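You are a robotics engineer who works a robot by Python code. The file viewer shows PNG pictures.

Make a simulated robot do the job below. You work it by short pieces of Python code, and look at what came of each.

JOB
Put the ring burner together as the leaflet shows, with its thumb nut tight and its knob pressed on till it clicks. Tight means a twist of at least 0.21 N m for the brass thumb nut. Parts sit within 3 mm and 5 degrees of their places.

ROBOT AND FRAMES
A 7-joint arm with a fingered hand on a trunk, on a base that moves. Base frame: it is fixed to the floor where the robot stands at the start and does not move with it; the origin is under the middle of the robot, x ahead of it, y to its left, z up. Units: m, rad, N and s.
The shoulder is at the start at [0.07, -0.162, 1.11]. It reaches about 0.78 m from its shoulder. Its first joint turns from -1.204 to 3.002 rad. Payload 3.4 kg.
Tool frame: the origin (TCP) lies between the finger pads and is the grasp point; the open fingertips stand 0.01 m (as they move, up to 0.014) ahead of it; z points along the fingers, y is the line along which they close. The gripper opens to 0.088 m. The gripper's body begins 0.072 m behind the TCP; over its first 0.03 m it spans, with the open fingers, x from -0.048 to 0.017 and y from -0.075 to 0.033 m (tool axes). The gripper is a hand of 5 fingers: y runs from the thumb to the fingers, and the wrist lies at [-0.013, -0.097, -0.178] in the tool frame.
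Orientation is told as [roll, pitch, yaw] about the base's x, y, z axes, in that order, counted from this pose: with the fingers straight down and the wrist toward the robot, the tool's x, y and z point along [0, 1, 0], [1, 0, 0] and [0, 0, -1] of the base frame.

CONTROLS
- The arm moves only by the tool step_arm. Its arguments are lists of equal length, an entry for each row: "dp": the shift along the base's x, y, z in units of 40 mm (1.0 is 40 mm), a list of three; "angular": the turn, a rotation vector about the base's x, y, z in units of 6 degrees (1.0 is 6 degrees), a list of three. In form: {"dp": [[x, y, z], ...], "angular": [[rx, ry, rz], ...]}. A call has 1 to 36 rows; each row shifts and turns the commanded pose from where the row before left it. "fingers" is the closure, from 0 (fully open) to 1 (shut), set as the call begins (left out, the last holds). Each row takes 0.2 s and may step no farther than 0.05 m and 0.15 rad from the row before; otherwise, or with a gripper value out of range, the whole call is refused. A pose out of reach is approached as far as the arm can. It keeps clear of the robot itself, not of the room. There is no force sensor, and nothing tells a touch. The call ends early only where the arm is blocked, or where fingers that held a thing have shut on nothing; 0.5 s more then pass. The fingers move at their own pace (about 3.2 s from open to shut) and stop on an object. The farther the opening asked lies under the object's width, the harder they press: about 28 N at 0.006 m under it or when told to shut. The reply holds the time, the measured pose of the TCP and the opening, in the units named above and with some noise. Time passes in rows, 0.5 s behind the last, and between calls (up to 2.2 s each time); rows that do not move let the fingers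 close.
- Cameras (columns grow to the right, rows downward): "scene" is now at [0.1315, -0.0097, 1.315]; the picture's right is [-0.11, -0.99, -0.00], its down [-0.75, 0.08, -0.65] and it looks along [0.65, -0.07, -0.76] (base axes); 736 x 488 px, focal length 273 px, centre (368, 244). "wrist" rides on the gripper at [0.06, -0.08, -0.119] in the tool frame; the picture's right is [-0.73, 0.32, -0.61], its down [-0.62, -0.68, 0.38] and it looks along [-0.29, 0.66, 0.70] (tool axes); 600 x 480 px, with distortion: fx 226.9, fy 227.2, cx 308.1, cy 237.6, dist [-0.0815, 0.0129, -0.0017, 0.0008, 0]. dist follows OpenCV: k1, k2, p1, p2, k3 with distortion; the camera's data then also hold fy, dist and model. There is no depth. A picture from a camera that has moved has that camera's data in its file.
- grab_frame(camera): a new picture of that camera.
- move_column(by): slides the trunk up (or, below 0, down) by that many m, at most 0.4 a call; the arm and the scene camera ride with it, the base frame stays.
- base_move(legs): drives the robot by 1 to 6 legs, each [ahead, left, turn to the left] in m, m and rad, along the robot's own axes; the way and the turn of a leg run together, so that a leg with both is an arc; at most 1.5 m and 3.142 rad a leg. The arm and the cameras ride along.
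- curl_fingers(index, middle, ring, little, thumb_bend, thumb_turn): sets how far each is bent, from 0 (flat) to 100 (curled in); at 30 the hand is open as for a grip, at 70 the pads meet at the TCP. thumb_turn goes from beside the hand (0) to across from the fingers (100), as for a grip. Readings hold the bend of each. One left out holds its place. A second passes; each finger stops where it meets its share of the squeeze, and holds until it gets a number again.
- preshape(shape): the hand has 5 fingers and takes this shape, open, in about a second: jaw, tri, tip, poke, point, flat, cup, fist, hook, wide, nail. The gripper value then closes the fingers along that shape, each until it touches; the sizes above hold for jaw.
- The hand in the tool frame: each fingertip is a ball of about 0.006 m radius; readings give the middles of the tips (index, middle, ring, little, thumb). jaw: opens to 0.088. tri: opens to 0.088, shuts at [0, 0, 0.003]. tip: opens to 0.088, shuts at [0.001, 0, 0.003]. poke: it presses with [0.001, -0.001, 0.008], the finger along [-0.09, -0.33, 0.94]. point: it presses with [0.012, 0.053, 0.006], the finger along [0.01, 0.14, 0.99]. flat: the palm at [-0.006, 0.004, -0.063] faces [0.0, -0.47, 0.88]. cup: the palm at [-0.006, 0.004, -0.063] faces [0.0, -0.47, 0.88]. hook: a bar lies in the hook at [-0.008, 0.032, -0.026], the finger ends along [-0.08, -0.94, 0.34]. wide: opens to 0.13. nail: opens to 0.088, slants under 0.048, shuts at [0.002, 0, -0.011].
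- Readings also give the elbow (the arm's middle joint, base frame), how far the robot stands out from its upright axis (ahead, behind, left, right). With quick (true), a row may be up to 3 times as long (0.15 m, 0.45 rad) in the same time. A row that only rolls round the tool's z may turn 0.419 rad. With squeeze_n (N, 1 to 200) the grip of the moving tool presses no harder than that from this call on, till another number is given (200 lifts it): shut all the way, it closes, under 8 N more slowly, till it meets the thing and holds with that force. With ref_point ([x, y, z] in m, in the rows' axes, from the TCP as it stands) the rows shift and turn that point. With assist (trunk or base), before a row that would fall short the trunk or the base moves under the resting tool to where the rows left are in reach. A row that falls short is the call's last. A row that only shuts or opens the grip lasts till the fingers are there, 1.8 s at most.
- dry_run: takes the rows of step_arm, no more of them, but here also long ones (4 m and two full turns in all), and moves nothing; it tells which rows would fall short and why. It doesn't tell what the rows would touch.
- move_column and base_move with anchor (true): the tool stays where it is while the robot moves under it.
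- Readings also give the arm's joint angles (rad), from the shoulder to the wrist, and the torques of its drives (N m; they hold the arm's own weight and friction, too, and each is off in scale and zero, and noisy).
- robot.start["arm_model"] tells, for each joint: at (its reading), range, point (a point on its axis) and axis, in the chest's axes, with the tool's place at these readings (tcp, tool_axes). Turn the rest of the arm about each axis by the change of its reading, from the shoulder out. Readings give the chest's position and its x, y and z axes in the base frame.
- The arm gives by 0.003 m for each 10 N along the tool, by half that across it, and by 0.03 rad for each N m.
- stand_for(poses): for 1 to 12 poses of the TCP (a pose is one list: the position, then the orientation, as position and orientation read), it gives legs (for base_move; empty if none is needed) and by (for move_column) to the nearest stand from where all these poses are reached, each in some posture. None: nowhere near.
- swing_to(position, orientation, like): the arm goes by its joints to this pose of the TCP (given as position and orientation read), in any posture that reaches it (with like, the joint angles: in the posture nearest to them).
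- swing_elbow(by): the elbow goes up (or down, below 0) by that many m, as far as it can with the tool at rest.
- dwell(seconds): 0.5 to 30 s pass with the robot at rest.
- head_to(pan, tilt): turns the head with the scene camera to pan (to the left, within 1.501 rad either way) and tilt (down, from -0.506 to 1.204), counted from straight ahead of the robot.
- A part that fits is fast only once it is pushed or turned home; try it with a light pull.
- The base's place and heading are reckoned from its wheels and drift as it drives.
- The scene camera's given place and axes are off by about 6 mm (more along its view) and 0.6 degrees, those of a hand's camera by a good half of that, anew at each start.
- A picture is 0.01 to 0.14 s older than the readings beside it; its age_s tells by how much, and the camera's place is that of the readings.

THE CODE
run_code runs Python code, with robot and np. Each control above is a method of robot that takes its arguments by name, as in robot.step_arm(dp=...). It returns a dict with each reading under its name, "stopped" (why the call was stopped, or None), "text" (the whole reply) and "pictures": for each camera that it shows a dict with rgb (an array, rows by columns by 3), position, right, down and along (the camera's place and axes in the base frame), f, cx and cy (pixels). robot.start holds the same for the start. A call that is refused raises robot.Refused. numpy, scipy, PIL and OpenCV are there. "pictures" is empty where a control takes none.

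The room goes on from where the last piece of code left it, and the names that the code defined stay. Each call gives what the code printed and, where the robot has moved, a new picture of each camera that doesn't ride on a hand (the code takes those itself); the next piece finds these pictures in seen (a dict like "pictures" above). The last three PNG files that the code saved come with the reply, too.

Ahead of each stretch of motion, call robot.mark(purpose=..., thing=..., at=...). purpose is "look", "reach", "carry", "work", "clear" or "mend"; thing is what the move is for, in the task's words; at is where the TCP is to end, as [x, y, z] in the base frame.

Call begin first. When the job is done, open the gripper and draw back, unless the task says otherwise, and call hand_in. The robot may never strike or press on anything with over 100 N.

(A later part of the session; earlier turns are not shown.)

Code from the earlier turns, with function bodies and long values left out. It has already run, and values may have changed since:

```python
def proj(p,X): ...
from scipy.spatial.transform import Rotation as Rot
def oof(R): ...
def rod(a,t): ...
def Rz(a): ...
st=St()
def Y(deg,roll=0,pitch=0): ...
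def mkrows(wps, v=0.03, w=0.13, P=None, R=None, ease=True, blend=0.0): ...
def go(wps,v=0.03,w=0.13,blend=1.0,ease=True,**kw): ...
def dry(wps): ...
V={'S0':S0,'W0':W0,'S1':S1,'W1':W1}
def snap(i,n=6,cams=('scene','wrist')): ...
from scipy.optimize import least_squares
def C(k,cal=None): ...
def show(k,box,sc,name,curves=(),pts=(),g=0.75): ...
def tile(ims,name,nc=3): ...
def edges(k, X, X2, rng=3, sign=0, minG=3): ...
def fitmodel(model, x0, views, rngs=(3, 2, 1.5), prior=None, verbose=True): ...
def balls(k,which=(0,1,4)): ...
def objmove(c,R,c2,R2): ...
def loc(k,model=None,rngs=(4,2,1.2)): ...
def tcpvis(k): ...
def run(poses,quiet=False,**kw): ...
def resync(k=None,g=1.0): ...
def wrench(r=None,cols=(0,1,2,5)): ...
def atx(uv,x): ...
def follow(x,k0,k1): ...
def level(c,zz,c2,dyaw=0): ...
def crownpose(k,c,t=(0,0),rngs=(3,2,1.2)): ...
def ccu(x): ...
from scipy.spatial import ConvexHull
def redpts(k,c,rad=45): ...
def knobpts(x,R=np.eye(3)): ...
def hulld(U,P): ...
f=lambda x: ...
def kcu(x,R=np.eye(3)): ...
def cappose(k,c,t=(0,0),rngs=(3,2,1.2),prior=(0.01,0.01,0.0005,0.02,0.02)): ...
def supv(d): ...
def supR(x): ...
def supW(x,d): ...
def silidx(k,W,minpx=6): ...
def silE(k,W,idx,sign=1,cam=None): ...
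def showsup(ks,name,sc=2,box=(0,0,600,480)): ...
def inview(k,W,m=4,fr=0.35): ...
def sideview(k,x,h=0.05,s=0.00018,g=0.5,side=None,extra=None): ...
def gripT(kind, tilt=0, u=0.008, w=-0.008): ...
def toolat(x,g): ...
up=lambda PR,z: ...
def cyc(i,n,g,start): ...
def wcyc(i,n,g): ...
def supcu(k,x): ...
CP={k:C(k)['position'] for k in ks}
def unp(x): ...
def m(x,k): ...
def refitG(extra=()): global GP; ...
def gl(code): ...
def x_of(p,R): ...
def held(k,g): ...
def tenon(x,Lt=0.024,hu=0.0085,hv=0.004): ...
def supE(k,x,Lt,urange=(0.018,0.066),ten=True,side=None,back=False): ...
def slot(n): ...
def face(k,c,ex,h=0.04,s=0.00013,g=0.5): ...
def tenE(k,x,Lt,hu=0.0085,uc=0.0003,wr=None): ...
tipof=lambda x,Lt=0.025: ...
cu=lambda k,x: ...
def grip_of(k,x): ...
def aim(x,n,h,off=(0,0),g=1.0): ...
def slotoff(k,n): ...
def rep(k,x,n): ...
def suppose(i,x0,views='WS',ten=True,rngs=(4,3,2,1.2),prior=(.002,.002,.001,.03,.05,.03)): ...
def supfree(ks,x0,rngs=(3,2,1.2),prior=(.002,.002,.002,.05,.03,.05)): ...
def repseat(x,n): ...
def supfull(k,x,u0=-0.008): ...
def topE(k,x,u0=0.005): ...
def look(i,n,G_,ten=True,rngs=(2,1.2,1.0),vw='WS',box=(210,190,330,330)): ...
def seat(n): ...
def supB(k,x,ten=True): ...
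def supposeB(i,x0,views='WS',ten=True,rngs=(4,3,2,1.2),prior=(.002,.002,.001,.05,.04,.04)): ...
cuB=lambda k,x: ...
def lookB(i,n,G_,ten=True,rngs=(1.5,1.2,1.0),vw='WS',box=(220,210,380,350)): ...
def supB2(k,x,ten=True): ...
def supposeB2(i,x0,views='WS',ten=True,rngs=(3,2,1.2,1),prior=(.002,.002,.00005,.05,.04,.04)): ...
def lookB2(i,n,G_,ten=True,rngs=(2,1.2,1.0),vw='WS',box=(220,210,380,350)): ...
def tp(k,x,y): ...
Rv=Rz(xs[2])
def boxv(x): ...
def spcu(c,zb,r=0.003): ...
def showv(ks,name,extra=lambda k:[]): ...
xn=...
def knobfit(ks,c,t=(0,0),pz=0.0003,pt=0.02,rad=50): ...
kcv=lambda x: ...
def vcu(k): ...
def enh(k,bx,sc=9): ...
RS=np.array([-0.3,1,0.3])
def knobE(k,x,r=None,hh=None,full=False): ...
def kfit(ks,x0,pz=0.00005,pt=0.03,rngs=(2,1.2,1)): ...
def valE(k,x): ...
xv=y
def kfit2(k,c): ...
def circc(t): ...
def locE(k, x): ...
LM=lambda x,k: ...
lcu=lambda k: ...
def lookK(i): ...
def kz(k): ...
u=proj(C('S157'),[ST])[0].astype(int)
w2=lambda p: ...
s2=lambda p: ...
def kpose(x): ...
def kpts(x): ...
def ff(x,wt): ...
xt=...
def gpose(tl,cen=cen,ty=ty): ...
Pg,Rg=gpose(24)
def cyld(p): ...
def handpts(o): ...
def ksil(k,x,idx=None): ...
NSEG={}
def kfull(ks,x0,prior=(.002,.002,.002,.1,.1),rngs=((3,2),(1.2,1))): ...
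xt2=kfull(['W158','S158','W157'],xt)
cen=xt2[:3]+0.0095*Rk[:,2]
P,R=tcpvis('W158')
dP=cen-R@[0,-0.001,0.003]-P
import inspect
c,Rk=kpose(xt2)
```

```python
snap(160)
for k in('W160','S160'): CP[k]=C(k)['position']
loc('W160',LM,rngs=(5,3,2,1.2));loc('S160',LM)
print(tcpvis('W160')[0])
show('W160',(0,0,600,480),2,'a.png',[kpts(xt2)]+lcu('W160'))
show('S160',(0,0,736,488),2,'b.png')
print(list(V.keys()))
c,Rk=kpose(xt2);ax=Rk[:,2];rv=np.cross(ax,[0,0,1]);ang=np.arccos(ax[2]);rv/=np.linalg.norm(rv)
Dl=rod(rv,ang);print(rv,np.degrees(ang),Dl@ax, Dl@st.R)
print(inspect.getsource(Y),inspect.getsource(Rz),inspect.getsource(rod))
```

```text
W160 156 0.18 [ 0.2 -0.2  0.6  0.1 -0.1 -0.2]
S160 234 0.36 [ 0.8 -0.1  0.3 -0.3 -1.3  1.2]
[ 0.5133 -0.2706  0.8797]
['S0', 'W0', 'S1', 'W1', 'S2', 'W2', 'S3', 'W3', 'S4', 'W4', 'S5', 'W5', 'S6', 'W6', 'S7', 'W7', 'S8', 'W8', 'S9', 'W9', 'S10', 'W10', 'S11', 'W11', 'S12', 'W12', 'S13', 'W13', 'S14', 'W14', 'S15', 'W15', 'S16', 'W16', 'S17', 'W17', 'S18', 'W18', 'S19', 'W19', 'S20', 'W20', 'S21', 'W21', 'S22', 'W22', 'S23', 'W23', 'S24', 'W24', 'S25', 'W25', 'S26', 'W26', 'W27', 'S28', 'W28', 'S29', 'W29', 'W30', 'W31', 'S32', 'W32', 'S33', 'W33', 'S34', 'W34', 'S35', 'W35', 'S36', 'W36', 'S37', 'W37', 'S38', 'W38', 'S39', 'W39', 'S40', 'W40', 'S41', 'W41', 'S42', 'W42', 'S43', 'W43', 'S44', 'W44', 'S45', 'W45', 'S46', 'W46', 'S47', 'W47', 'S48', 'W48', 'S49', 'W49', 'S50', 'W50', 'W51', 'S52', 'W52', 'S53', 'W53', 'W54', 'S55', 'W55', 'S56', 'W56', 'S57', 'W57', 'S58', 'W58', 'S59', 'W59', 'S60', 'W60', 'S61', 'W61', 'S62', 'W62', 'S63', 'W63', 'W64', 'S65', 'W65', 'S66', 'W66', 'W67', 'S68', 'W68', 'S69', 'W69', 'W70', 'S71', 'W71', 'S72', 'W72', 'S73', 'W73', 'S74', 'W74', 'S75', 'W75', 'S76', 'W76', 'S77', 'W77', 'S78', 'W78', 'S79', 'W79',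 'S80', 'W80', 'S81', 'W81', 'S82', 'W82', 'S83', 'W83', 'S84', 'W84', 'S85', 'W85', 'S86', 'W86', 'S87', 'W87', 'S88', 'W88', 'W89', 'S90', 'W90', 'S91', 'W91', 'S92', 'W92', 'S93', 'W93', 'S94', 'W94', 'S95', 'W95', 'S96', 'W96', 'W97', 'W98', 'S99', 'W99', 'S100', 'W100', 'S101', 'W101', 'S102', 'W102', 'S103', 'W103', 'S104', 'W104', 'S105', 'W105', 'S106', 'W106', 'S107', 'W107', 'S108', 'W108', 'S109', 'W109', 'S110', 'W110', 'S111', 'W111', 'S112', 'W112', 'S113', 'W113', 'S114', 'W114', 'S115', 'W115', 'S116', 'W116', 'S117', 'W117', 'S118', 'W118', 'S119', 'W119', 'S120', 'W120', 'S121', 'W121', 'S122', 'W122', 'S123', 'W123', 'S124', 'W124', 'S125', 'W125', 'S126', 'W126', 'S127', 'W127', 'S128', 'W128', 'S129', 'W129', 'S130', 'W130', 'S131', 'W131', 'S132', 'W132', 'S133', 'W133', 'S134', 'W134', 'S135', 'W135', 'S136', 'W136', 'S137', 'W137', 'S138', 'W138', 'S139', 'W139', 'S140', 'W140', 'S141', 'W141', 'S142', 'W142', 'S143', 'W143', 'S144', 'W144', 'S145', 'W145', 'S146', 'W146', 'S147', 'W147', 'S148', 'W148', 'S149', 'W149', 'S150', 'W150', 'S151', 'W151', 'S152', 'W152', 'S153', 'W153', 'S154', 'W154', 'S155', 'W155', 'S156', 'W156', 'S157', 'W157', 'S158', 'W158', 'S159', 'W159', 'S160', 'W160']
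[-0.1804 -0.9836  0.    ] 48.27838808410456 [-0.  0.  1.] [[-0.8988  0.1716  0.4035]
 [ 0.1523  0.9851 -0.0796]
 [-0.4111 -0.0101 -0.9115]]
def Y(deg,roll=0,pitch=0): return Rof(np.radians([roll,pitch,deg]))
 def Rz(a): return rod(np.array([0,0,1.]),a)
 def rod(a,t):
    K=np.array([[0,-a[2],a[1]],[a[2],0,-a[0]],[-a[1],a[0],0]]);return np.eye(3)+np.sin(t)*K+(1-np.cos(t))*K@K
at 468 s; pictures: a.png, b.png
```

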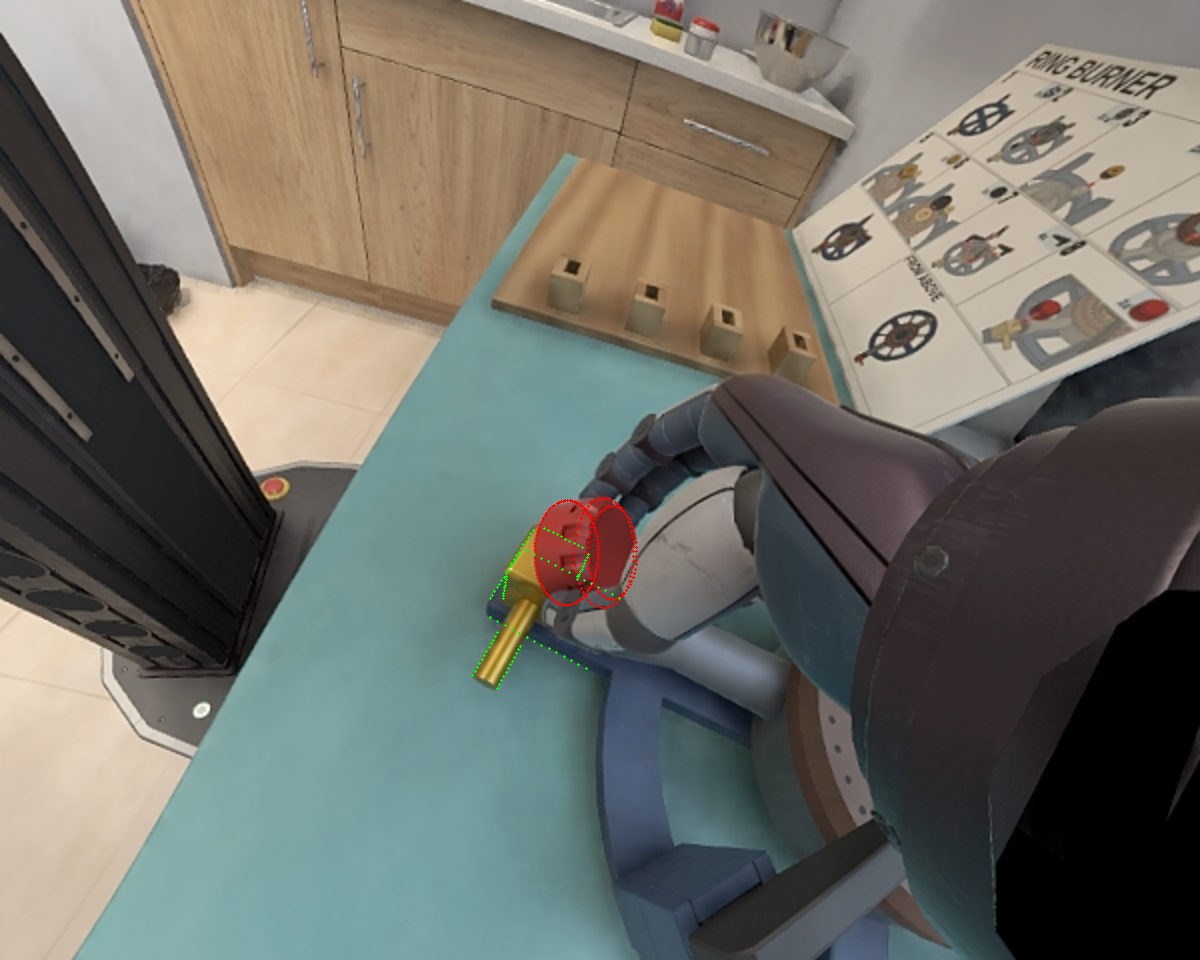

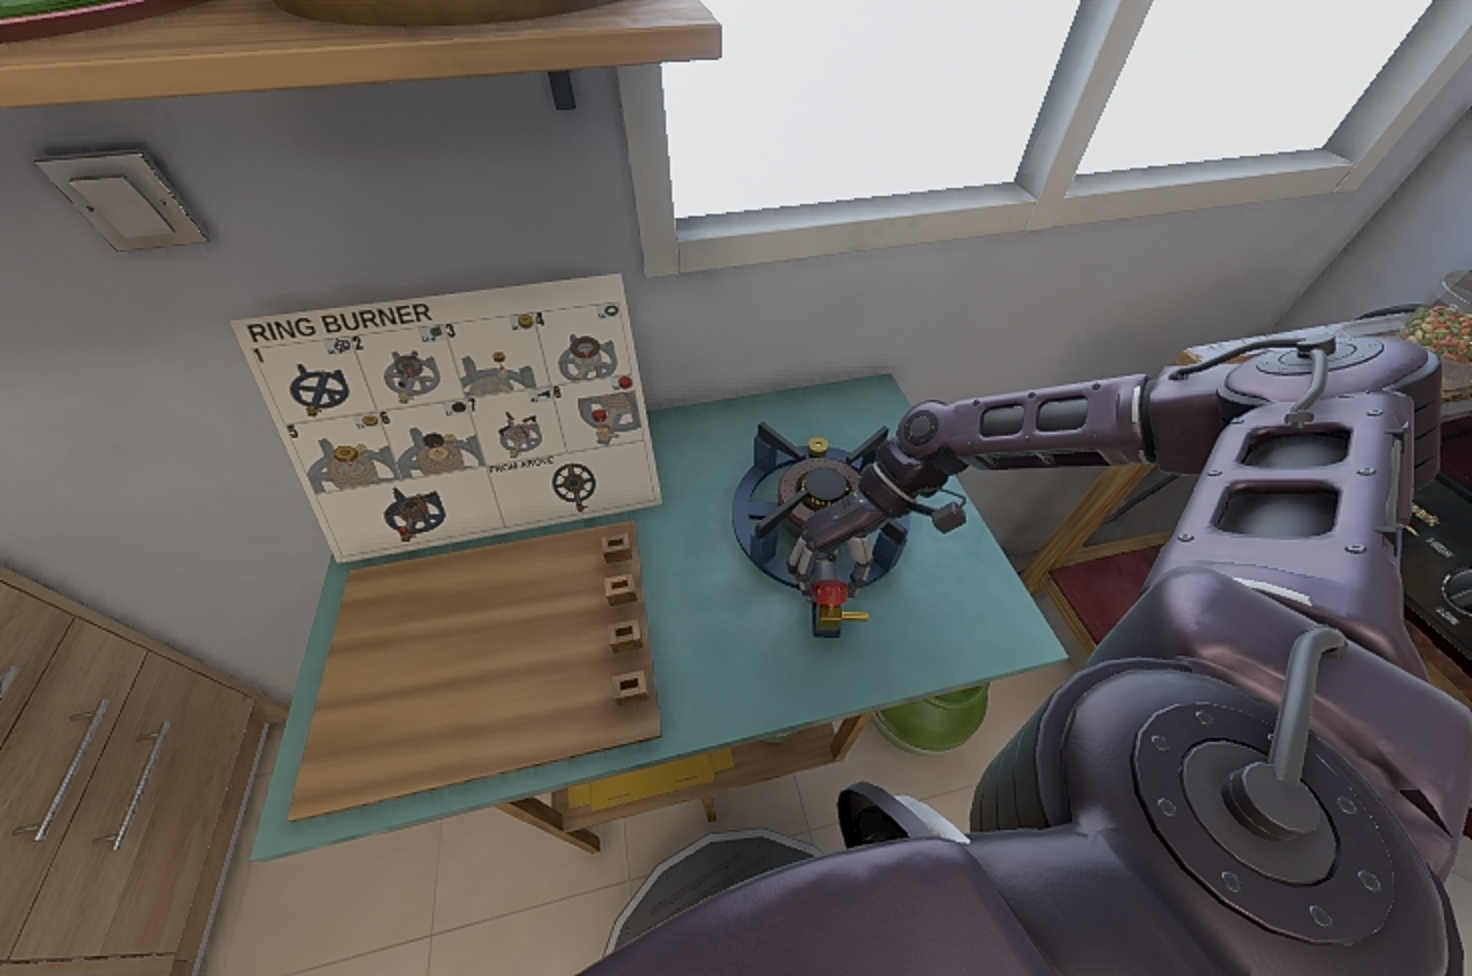

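```python
c,Rk=kpose(xt2)
Pv,Rw=tcpvis('W160');resync('W160')
Dk=Rz(np.radians(25))@Dl
ctar=np.r_[xv[:2],0.906]
Pt,Rt=objmove(c,np.eye(3),ctar,Dk)
print(Pt,np.degrees(oof(Rt)))
dry([(st.P+[0.003,0,0.015],None),(Pt,Rt),(Pt-[0,0,0.025],None)])
kin_c=Rw.T@(c-Pv);kin_R=Rw.T@Rk
robot.mark(purpose='mend',thing='knob',at=[float(v) for v in Pt])
go([(st.P+[0.003,-0.0005,0.015],None)],v=0.005,fingers=1,squeeze_n=9)
def kpred(k):
    P,R=tcpvis(k);cc=P+R@kin_c;a=(R@kin_R)[:,2];al=Rv.T@a
    rv=np.cross([0,0,1],al);n=np.linalg.norm(rv);rv=rv/max(n,1e-9)*np.arccos(np.clip(al[2],-1,1))
    return np.r_[cc-0.0195*a,rv[:2]]
def lookT(i,fit=True):
    snap(i);w_,s_='W%d'%i,'S%d'%i
    for k in(w_,s_): CP[k]=C(k)['position']
    loc(w_,LM,rngs=(5,3,2,1.2));loc(s_,LM)
    x0=kpred(w_);x=kfull([w_,s_],x0) if fit else x0
    print('pred',x0[:3],np.degrees(x0[3:]),'fit',x[:3],np.degrees(x[3:]),'TCP',tcpvis(w_)[0],'w',st.r['grip_width'],'F',wrench())
    a=show(w_,(205,215,345,345),5,None,[kpts(x)]+lcu(w_));b=show(w_,(205,215,345,345),5,None)
    tile([a,b],'a.png',2)
    u=proj(C(s_),[x[:3]])[0].astype(int);bx=(u[0]-25,u[1]-25,u[0]+25,u[1]+25)
    tile([show(s_,bx,14,None,[kpts(x)]+lcu(s_)),show(s_,bx,14,None)],'b.png',2)
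    return x
xa=lookT(161)
```

```text
[ 0.4983 -0.2695  0.899 ] [-24.2758   0.5774 105.1195]
every row is in reach
fingertips at the last pose, as now bent (base frame): [[0.487, -0.25, 0.868], [0.5, -0.247, 0.874], [0.498, -0.275, 0.928], [0.504, -0.274, 0.936], [0.504, -0.291, 0.873]]
t 469.2 P [0.5158, -0.2693, 0.8958] err mm [-0.5  1.8  1.1] ori [24.   0.3 79.9] w 0.0304 stop None
W161 154 0.17 [-0.  -0.1 -0.4 -0.   0.9  0.7]
S161 266 0.21 [ 0.9 -0.2 -0.2 -0.5 -1.9 -0.5]
{'W161': (54, 0.3), 'S161': (68, 0.39)}
{'W161': (44, 0.41), 'S161': (81, 0.18)}
pred [ 0.5072 -0.2682  0.8859] [-2.2472 48.1335] fit [ 0.5083 -0.2682  0.8833] [-4.5687 39.1501] TCP [ 0.5159 -0.2698  0.8948] w 0.0304 F [ 0.22  0.8  -0.71  0.05]
at 469 s; pictures: scene, a.png, b.png
```

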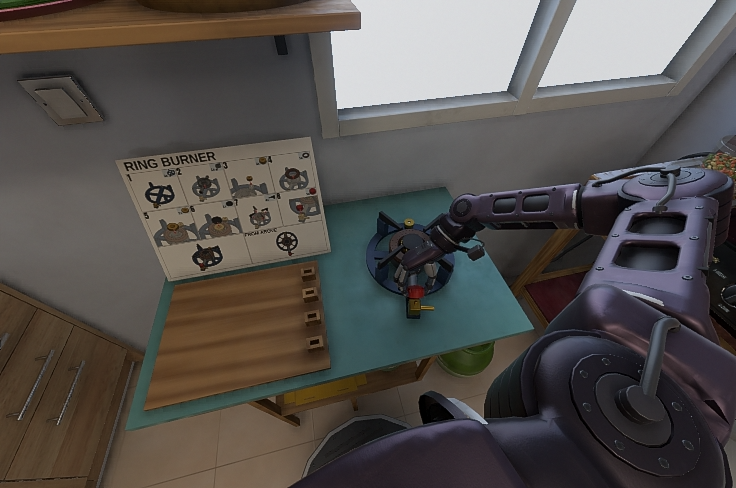

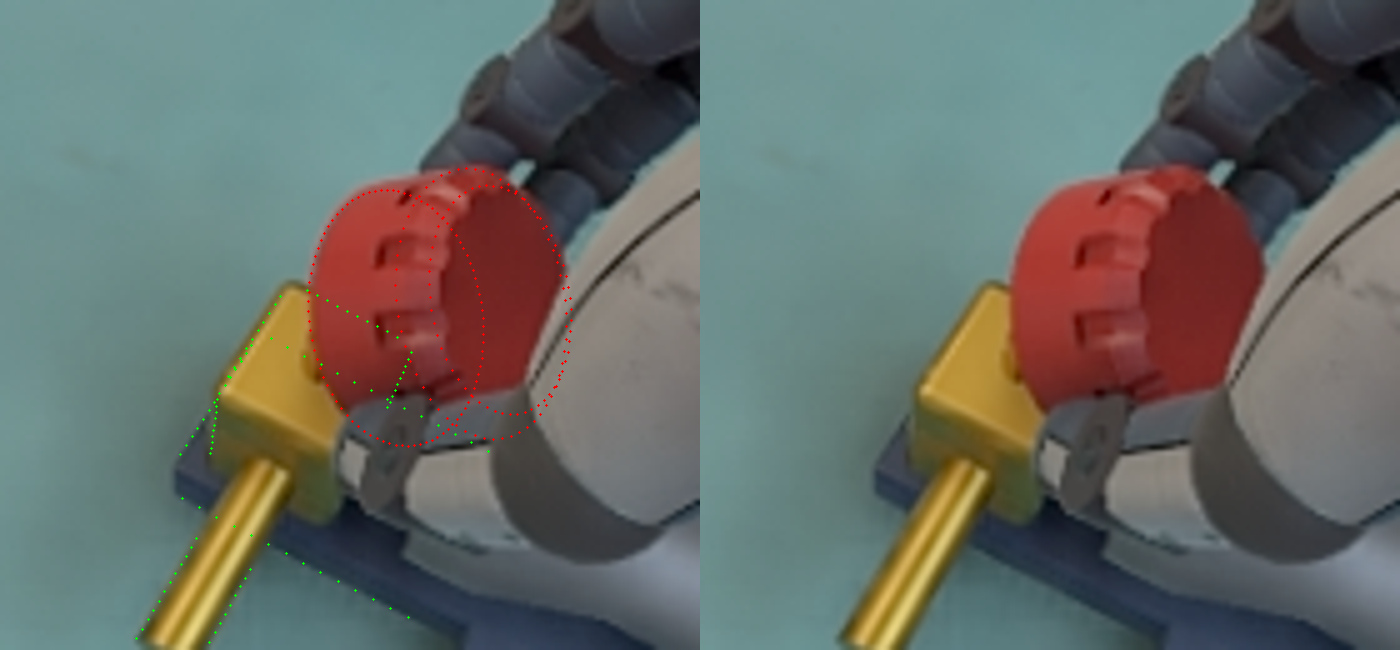

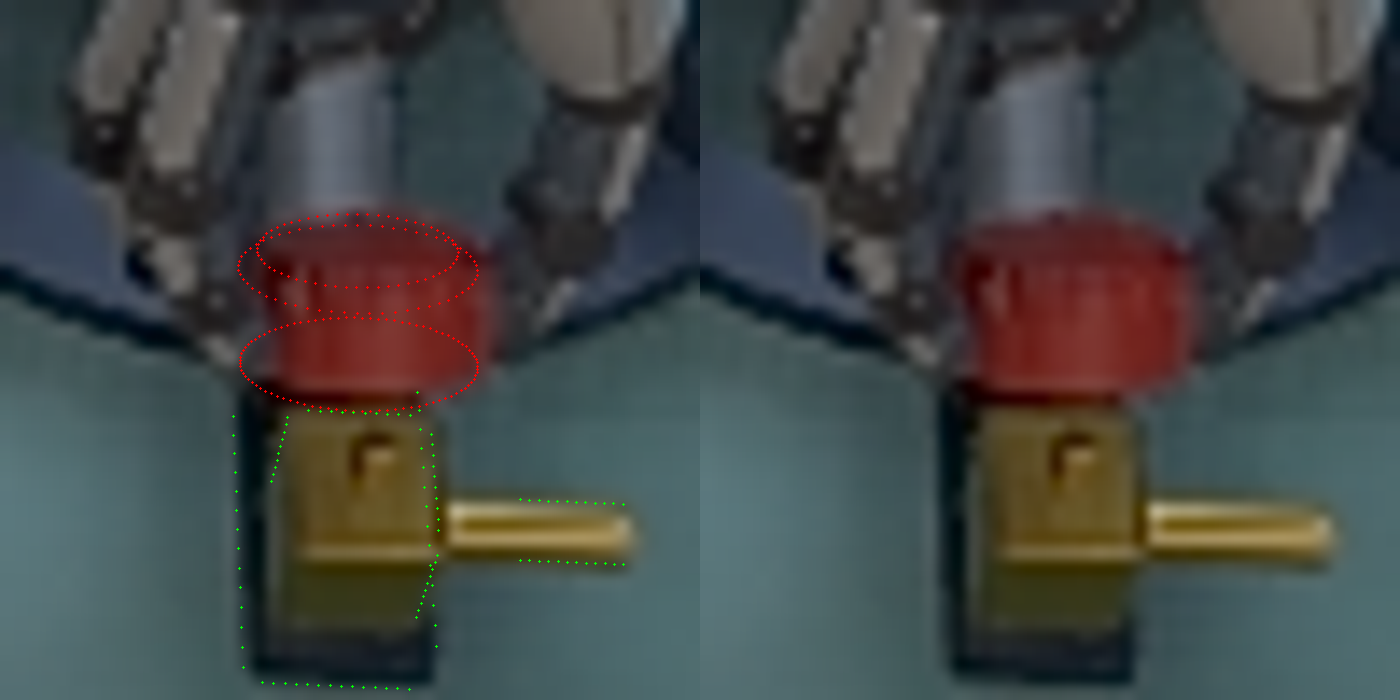

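```python
snap(162,n=10)
for k in('W162','S162'): CP[k]=C(k)['position']
loc('W162',LM,rngs=(5,3,2,1.2));loc('S162',LM)
res=[]
for tv in (28,34,40):
  for tu in (-6,0):
    x0=np.r_[0.5085,-0.2690,0.8835,np.radians([tu,tv])]
    x=kfull(['W162','S162'],x0,prior=(.004,.004,.004,.3,.3),rngs=((5,3),(3,2),(1.2,1)))
    print(tu,tv,x[:3],np.degrees(x[3:]));res.append(x)
def showT(i,x):
    w_,s_='W%d'%i,'S%d'%i
    a=show(w_,(235,225,345,335),7,None,[kpts(x)]+lcu(w_));b=show(w_,(235,225,345,335),7,None)
    tile([a,b],'a.png',2)
    u=proj(C(s_),[x[:3]])[0].astype(int);bx=(u[0]-25,u[1]-25,u[0]+25,u[1]+25)
    tile([show(s_,bx,14,None,[kpts(x)]+lcu(s_)),show(s_,bx,14,None)],'b.png',2)
showT(162,res[2])
```

```text
W162 156 0.17 [-0.   0.1 -0.4  0.6  0.5  0.5]
S162 264 0.23 [ 0.8 -0.1 -0.2 -0.3 -1.8 -0.5]
{'W162': (48, 0.5), 'S162': (71, 0.35)}
{'W162': (56, 0.35), 'S162': (71, 0.35)}
{'W162': (58, 0.39), 'S162': (78, 0.22)}
-6 28 [ 0.5079 -0.2679  0.8835] [-3.5552 40.951 ]
{'W162': (48, 0.5), 'S162': (74, 0.3)}
{'W162': (55, 0.37), 'S162': (69, 0.33)}
{'W162': (56, 0.29), 'S162': (78, 0.23)}
0 28 [ 0.508  -0.2679  0.8834] [-3.439  40.8919]
{'W162': (50, 0.44), 'S162': (72, 0.34)}
{'W162': (58, 0.3), 'S162': (68, 0.35)}
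{'W162': (56, 0.3), 'S162': (72, 0.22)}
-6 34 [ 0.508  -0.2679  0.8834] [-3.3482 40.8713]
{'W162': (54, 0.4), 'S162': (69, 0.45)}
{'W162': (52, 0.33), 'S162': (66, 0.36)}
{'W162': (54, 0.31), 'S162': (79, 0.24)}
0 34 [ 0.508  -0.2679  0.8835] [-3.6332 40.7503]
{'W162': (56, 0.38), 'S162': (64, 0.42)}
{'W162': (52, 0.32), 'S162': (66, 0.35)}
{'W162': (57, 0.25), 'S162': (79, 0.2)}
-6 40 [ 0.5079 -0.2679  0.8835] [-3.4458 41.0938]
{'W162': (57, 0.34), 'S162': (68, 0.47)}
{'W162': (55, 0.31), 'S162': (66, 0.37)}
{'W162': (52, 0.26), 'S162': (72, 0.21)}
0 40 [ 0.508  -0.2679  0.8834] [-3.3969 40.7922]
at 469 s; pictures: a.png, b.png
```

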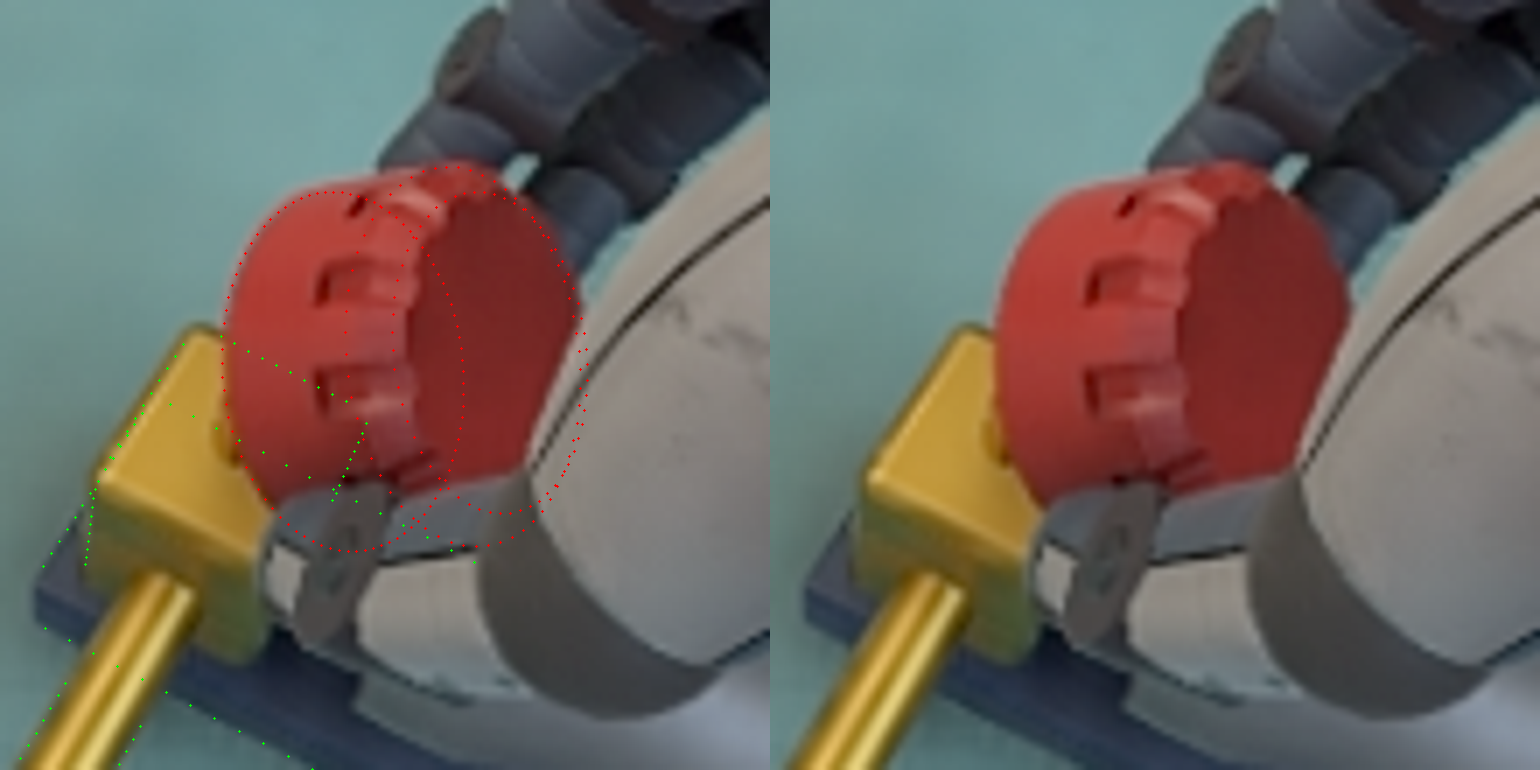

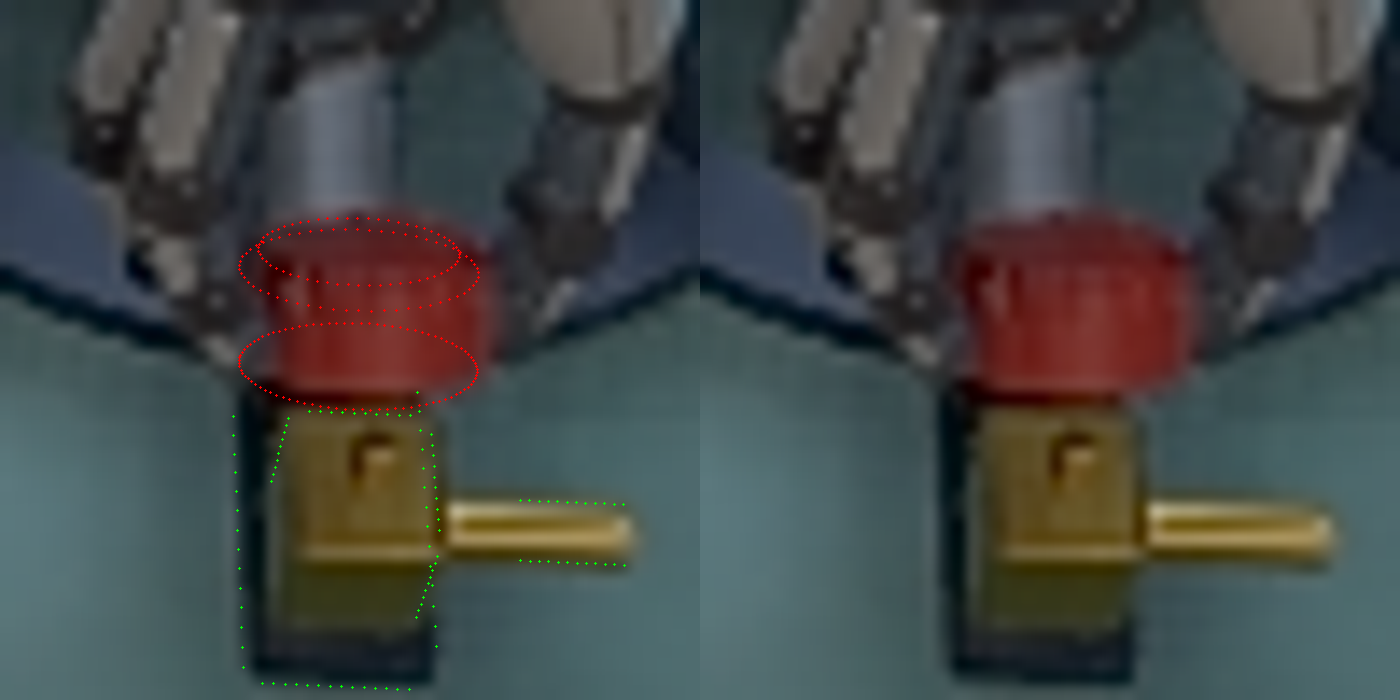

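```python
ims=[show(k,(225,215,345,335),4,None) for k in ['W147','W148','W149','W150','W151','W152','W153','W160','W162']]
tile(ims,'a.png',3)
for k in ['W147','W148','W149','W150','W151','W152','W153']: print(k,tcpvis(k)[0],V[k]['r']['grip_width'],V[k]['r']['orientation'])
print(RS,xn)
```

```text
W147 [ 0.496  -0.2667  0.8745] 0.0253 [-0.008, 0.0, 1.824]
W148 [ 0.496  -0.2666  0.8732] 0.0248 [-0.01, 0.0, 1.824]
W149 [ 0.4962 -0.2673  0.8754] 0.0241 [-0.003, -0.002, 1.825]
W150 [ 0.4968 -0.2672  0.8798] 0.0241 [-0.003, 0.0, 1.825]
W151 [ 0.4965 -0.2671  0.9006] 0.0249 [-0.003, 0.0, 1.825]
W152 [ 0.4966 -0.2673  0.882 ] 0.025 [-0.003, 0.0, 1.825]
W153 [ 0.4953 -0.2664  0.8721] 0.0206 [-0.009, -0.001, 1.819]
[-0.3  1.   0.3] [0.6397 0.0649 0.8486 0.0187 0.0191]
at 469 s; pictures: a.png
```

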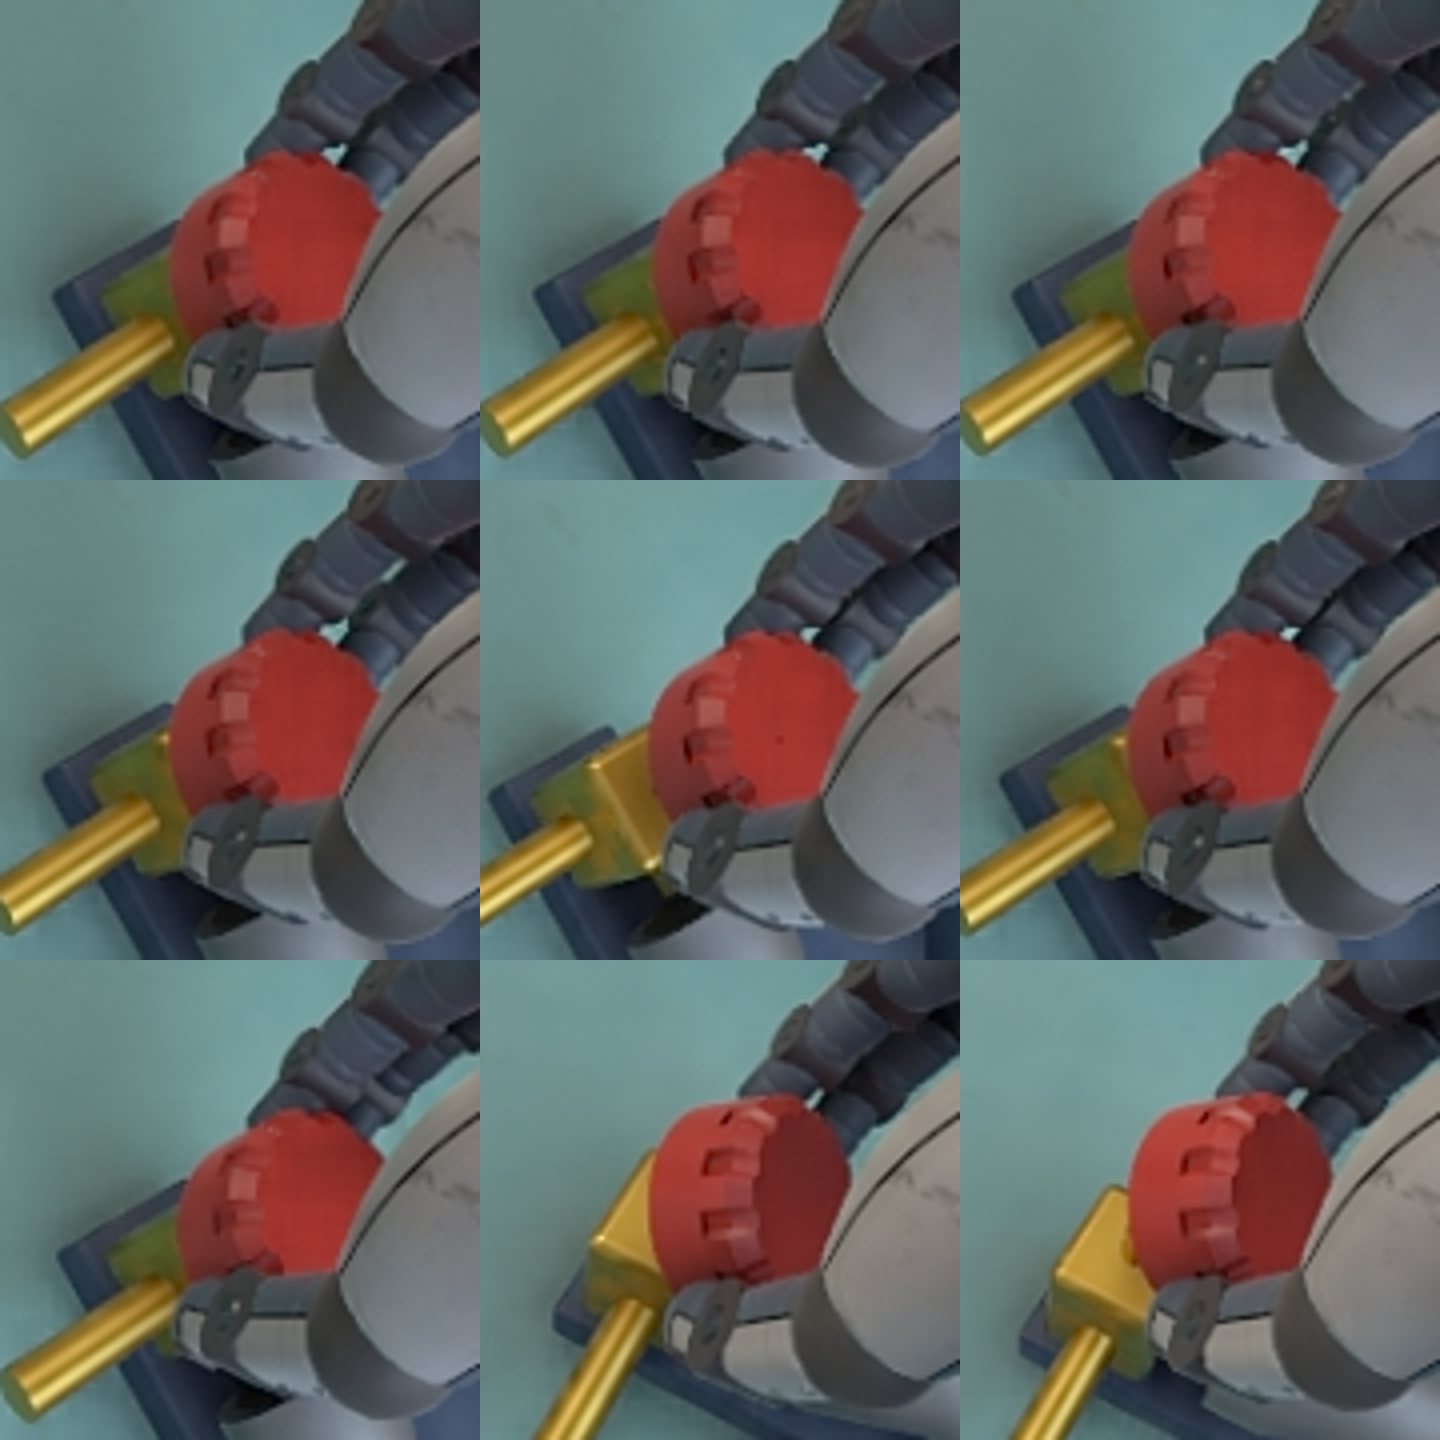

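```python
ck0=np.array(xn[:3])
ims=[]
for k in ['W138','W139','W140','W141','W142','W143']:
    u=proj(C(k),[ck0])[0].astype(int);print(k,u,tcpvis(k)[0],V[k]['r']['grip_width'])
    ims.append(show(k,(u[0]-50,u[1]-40,u[0]+40,u[1]+50),6,None))
tile(ims,'a.png',3)
a=show('W160',(255,235,335,315),10,None,[kpts(xt2)]);b=show('W162',(255,235,335,315),10,None,[kpts(kpred('W162'))])
tile([a,b],'b.png',2)
```

```text
W138 [279 282] [0.6409 0.0651 0.8713] 0.0568
W139 [304 274] [0.6389 0.0661 0.842 ] 0.027
W140 [406 234] [ 0.4965 -0.267   0.919 ] 0.0272
W141 [418 229] [ 0.4967 -0.2673  0.8916] 0.0267
W142 [420 229] [ 0.4963 -0.2672  0.8872] 0.0278
W143 [422 227] [ 0.497  -0.2675  0.8824] 0.0267
at 469 s; pictures: a.png, b.png
```

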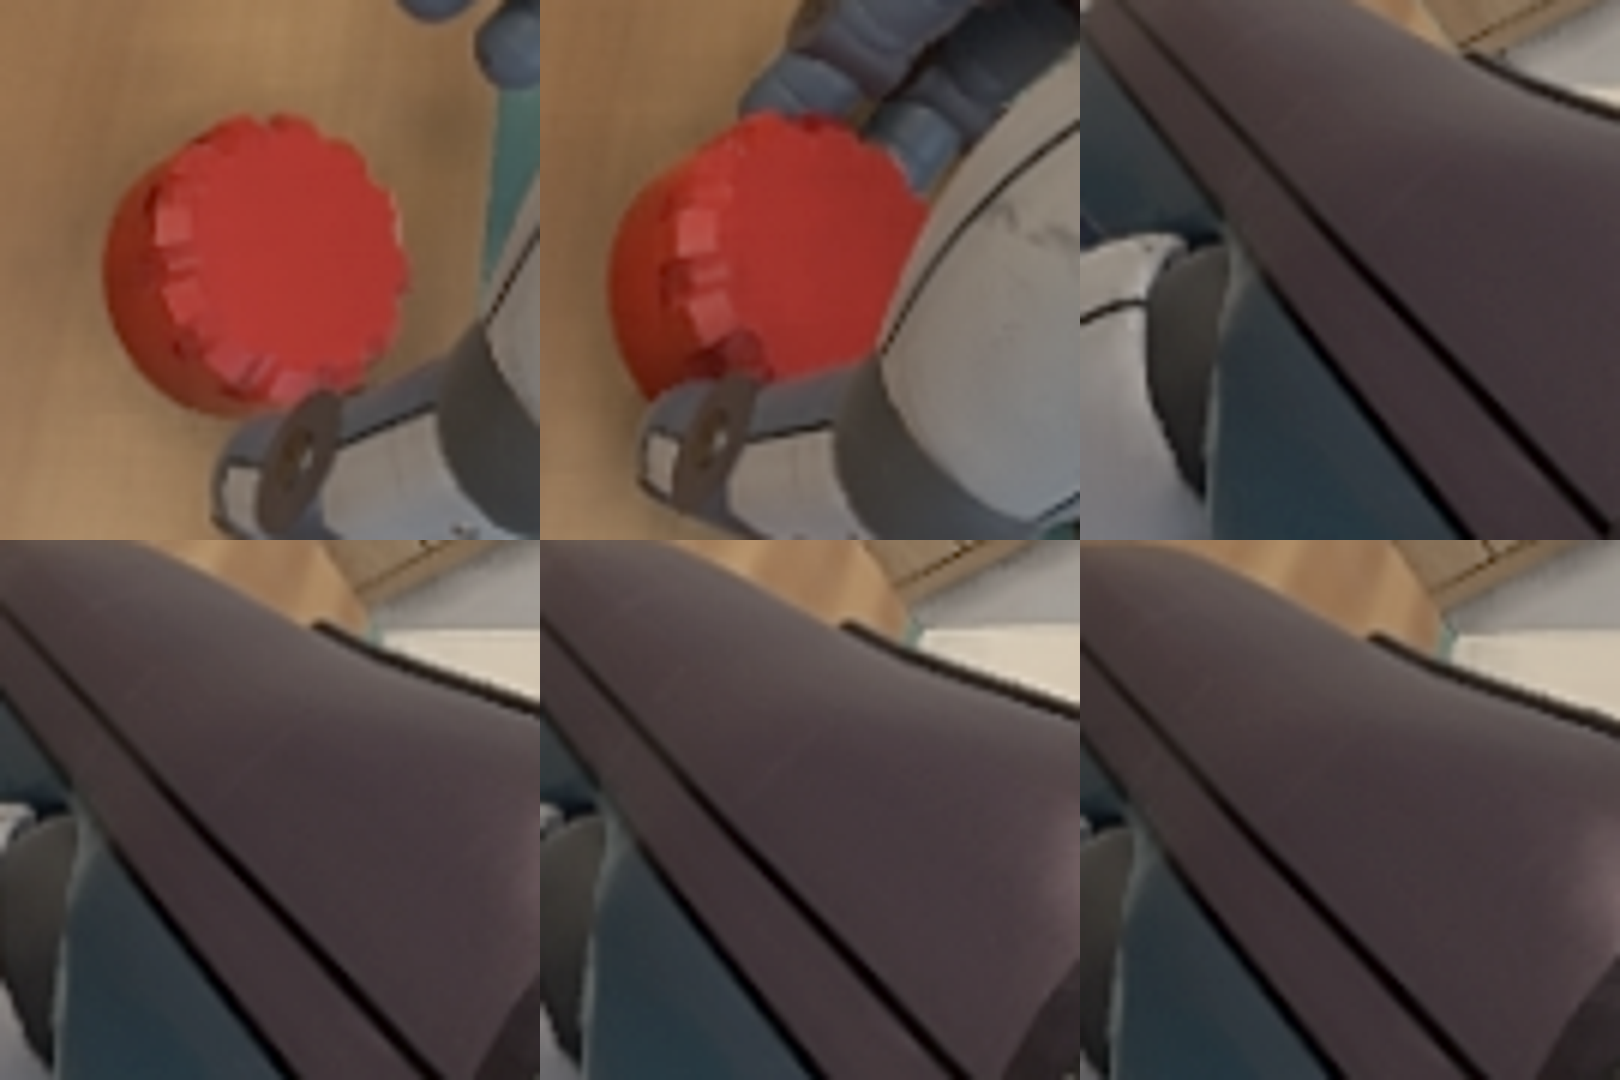

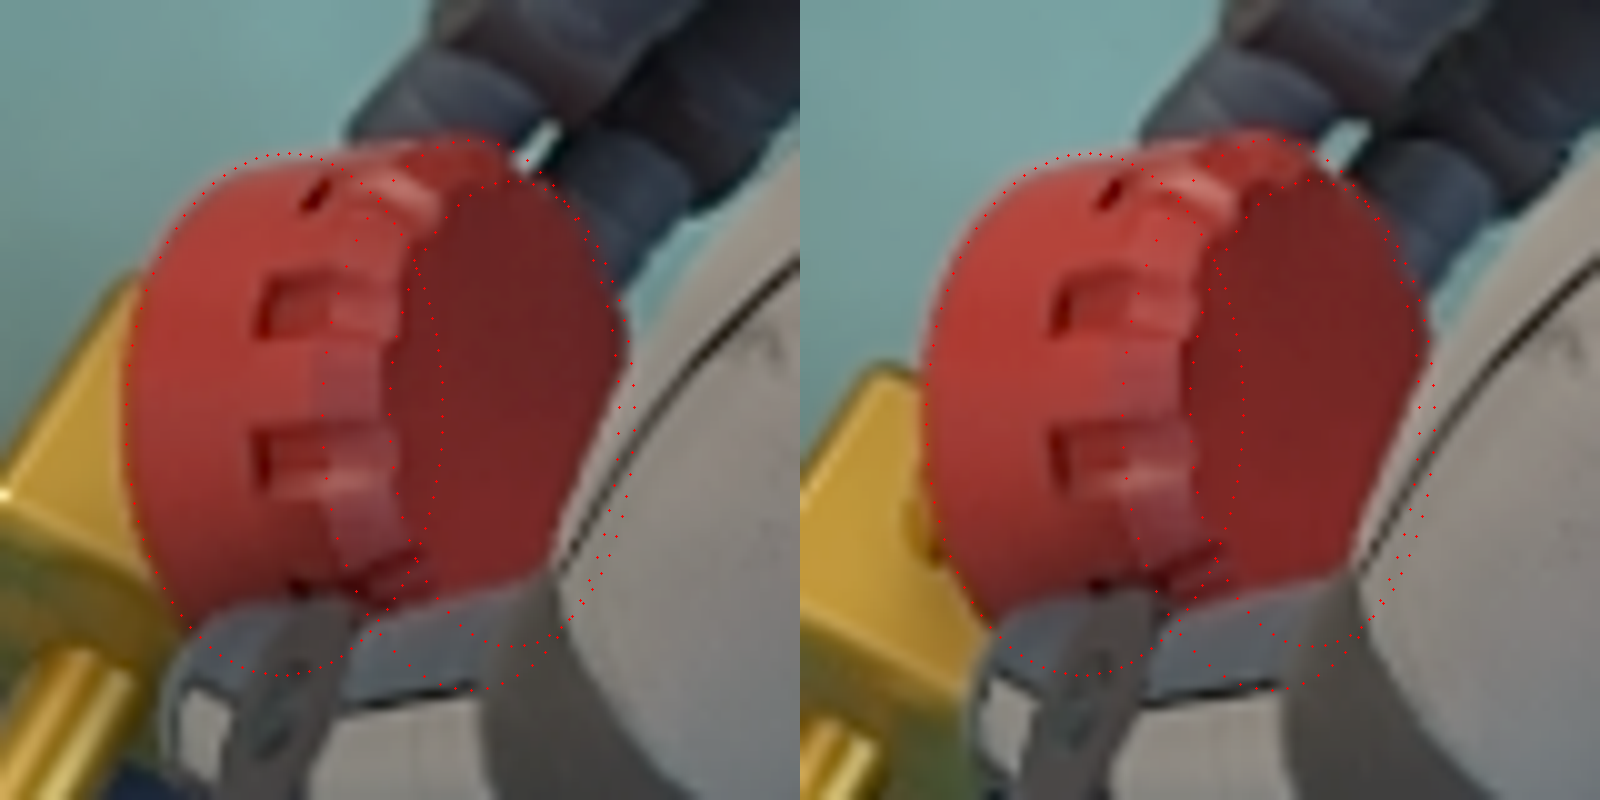

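```python
k='W162';p=C(k);U=lambda x,y:np.array([(x-800+0.5)/10-0.5+255,(y+0.5)/10-0.5+235])
# (rib index, side, level, pixel)
pk=[(0,-1,0,U(1185,343)),(0,1,0,U(1187,418)),(1,-1,0,U(1197,487)),(1,1,0,U(1222,543)),(-1,-1,0,U(1218,240)),(-1,1,0,U(1201,287)),
    (0,-1,1,U(1115,340)),(0,1,1,U(1112,421)),(1,-1,1,U(1124,497)),(1,1,1,U(1150,565)),
    (-1,1,2,U(1064,280)),(0,-1,2,U(1050,337)),(0,1,2,U(1049,428)),(1,-1,2,U(1054,492)),(-1,-1,2,U(1098,211))]
x0=kpred(k);c0,Rk0=kpose(x0);d=Rk0.T@(p['position']-c0);a0=np.arctan2(d[1],d[0]);print(np.degrees(a0),d)
def kmod(y):
    x=y[:5];Rk=Rv@Rot.from_rotvec([x[3],x[4],0]).as_matrix();h=y[10]
    f=lambda r,z,t:x[:3]+(Rk@np.array([r*np.cos(t),r*np.sin(t),z+0*t])).T
    return f,h
def kedg(y):
    f,h=kmod(y);out=[]
    t=a0+np.radians(np.linspace(-80,45,40));out.append((f(0.0187,0.0003,t),f(0.0197,-0.001,t),RS))
    t=a0+np.radians(np.linspace(-175,-112,20));out.append((f(y[6],h,t),f(y[6]+0.001,h+0.001,t),RS))
    return out
def kp_(y):
    f,h=kmod(y);return np.array([f([y[6],0.0187,0.0187][l],[h,h-y[7],h-y[8]][l],np.array(y[5]+i*np.pi/6+s*y[9])) for i,s,l,u in pk])
y=np.r_[x0,a0-0.1,0.0157,0.004,0.010,0.15,0.0195];y00=y.copy()
for rng in (2,1.2,1):
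    Ee=[edges(k,a,b,rng,s) for a,b,s in kedg(y)]
    def ff(y): return np.concatenate([((proj(p,m[0])-e[0])*e[1]).sum(1)[e[2]] for m,e in zip(kedg(y),Ee)]+[(proj(p,kp_(y))-np.array([q[3] for q in pk])).ravel(),[(y[10]-0.0197)/0.0005*0.3],(y[:3]-y00[:3])/0.002*0.3])
    s_=least_squares(ff,y,x_scale=0.001,loss='cauchy',f_scale=0.4);y=s_.x
print(y[:3],np.degrees(y[3:6]),y[6:],np.median(np.abs(s_.fun)))
cov=np.linalg.inv(s_.jac.T@s_.jac)*0.3**2;print(np.sqrt(np.diag(cov)))
show(k,(255,235,335,315),14,'a.png',[np.vstack([m[0] for m in kedg(y)])],kp_(y))
yk=y.copy()
```

```text
-138.82542383395534 [-0.1001 -0.0875  0.0826]
[ 0.5075 -0.2691  0.8858] [  -3.6976   44.4379 -144.0473] [0.0153 0.0031 0.0084 0.1492 0.0199] 0.13061760392668165
[0.0002 0.0007 0.0011 0.012  0.0129 0.0083 0.0003 0.0003 0.0003 0.0051
 0.0003]
at 469 s; pictures: a.png
```

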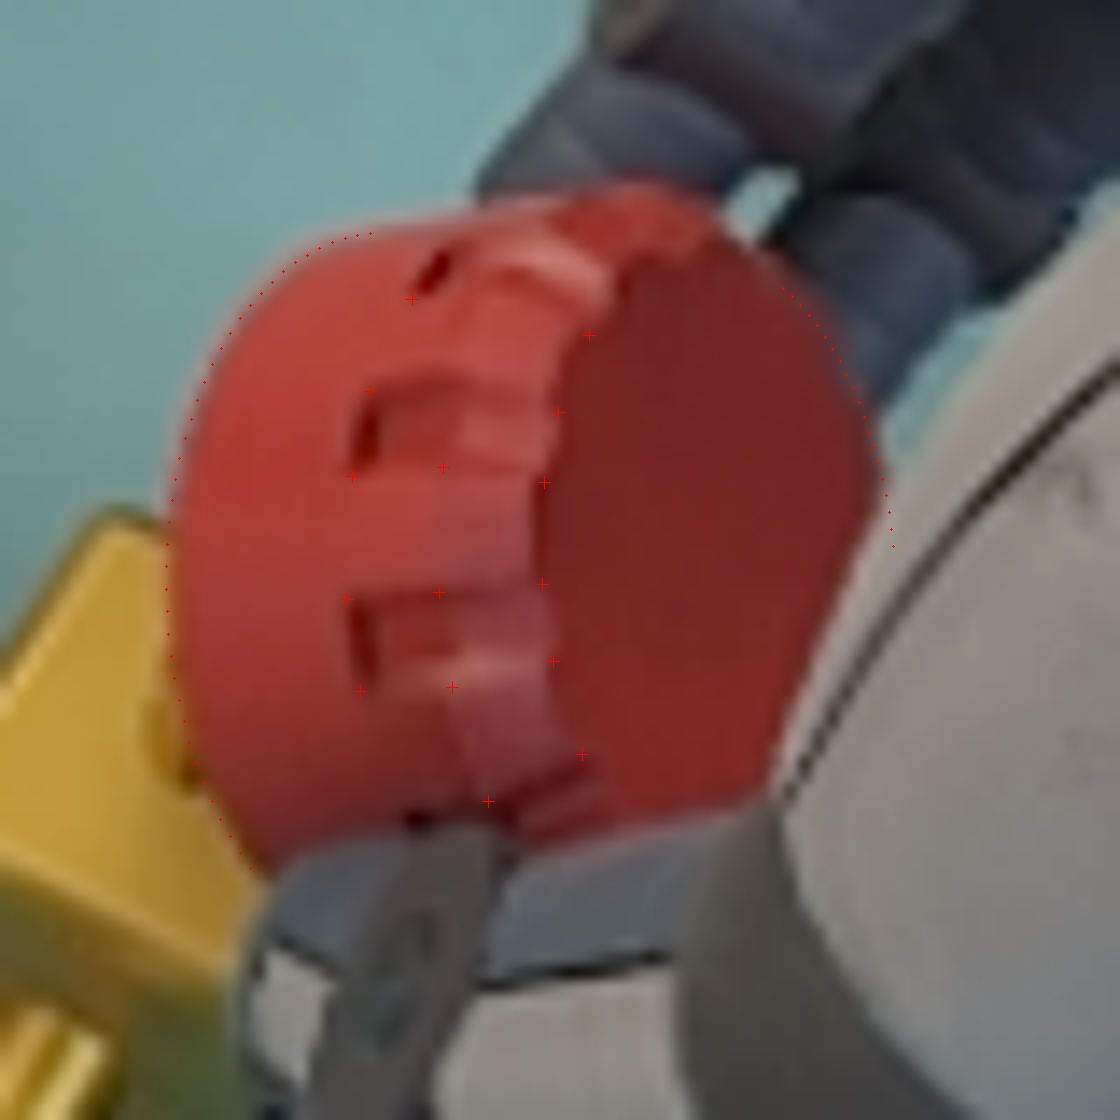

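```python
c,Rk=kpose(yk[:5]);Pv,Rw=tcpvis('W162');resync('W162')
kin_c=Rw.T@(c-Pv);kin_R=Rw.T@Rk
ax=Rk[:,2];rv=np.cross(ax,[0,0,1]);ang=np.arccos(ax[2]);rv/=np.linalg.norm(rv)
Dk=Rz(np.radians(25))@rod(rv,ang)
Pt,Rt=objmove(c,np.eye(3),np.r_[xv[:2],0.8752+0.007+0.0195],Dk)
Rm_=Rot.from_rotvec(0.6*Rot.from_matrix(Dk).as_rotvec()).as_matrix()@st.R
Pm=0.4*st.P+0.6*Pt+[0,0,0.006]
print(Pt,np.degrees(oof(Rt)))
robot.mark(purpose='mend',thing='knob',at=[float(v) for v in Pt])
go([(Pm,Rm_),(Pt,Rt)],v=0.006,w=0.09)
xa=lookT(163,fit=False)
print('bottom - tip mm',(xa[:3]-np.r_[xv[:2],0.8752])*1000)
```

```text
[ 0.4986 -0.269   0.8945] [-20.5844  -0.8892 105.7427]
t 472.1 P [0.4987, -0.2694, 0.8957] err mm [ 0.1 -0.4  1.2] ori [-20.7  -1.2 105.3] w 0.0304 stop None
W163 156 0.34 [ 0.1 -0.2 -1.   0.4 -0.2  1.4]
S163 222 0.21 [ 0.2 -1.  -0.  -1.5 -1.1 -1.8]
pred [ 0.4987 -0.27    0.8834] [0.3786 0.194 ] fit [ 0.4987 -0.27    0.8834] [0.3786 0.194 ] TCP [ 0.4983 -0.2696  0.8957] w 0.0304 F [ 0.01 -0.77  1.35  0.03]
bottom - tip mm [-0.3202 -0.5909  8.2003]
at 472 s; pictures: scene, a.png, b.png
```

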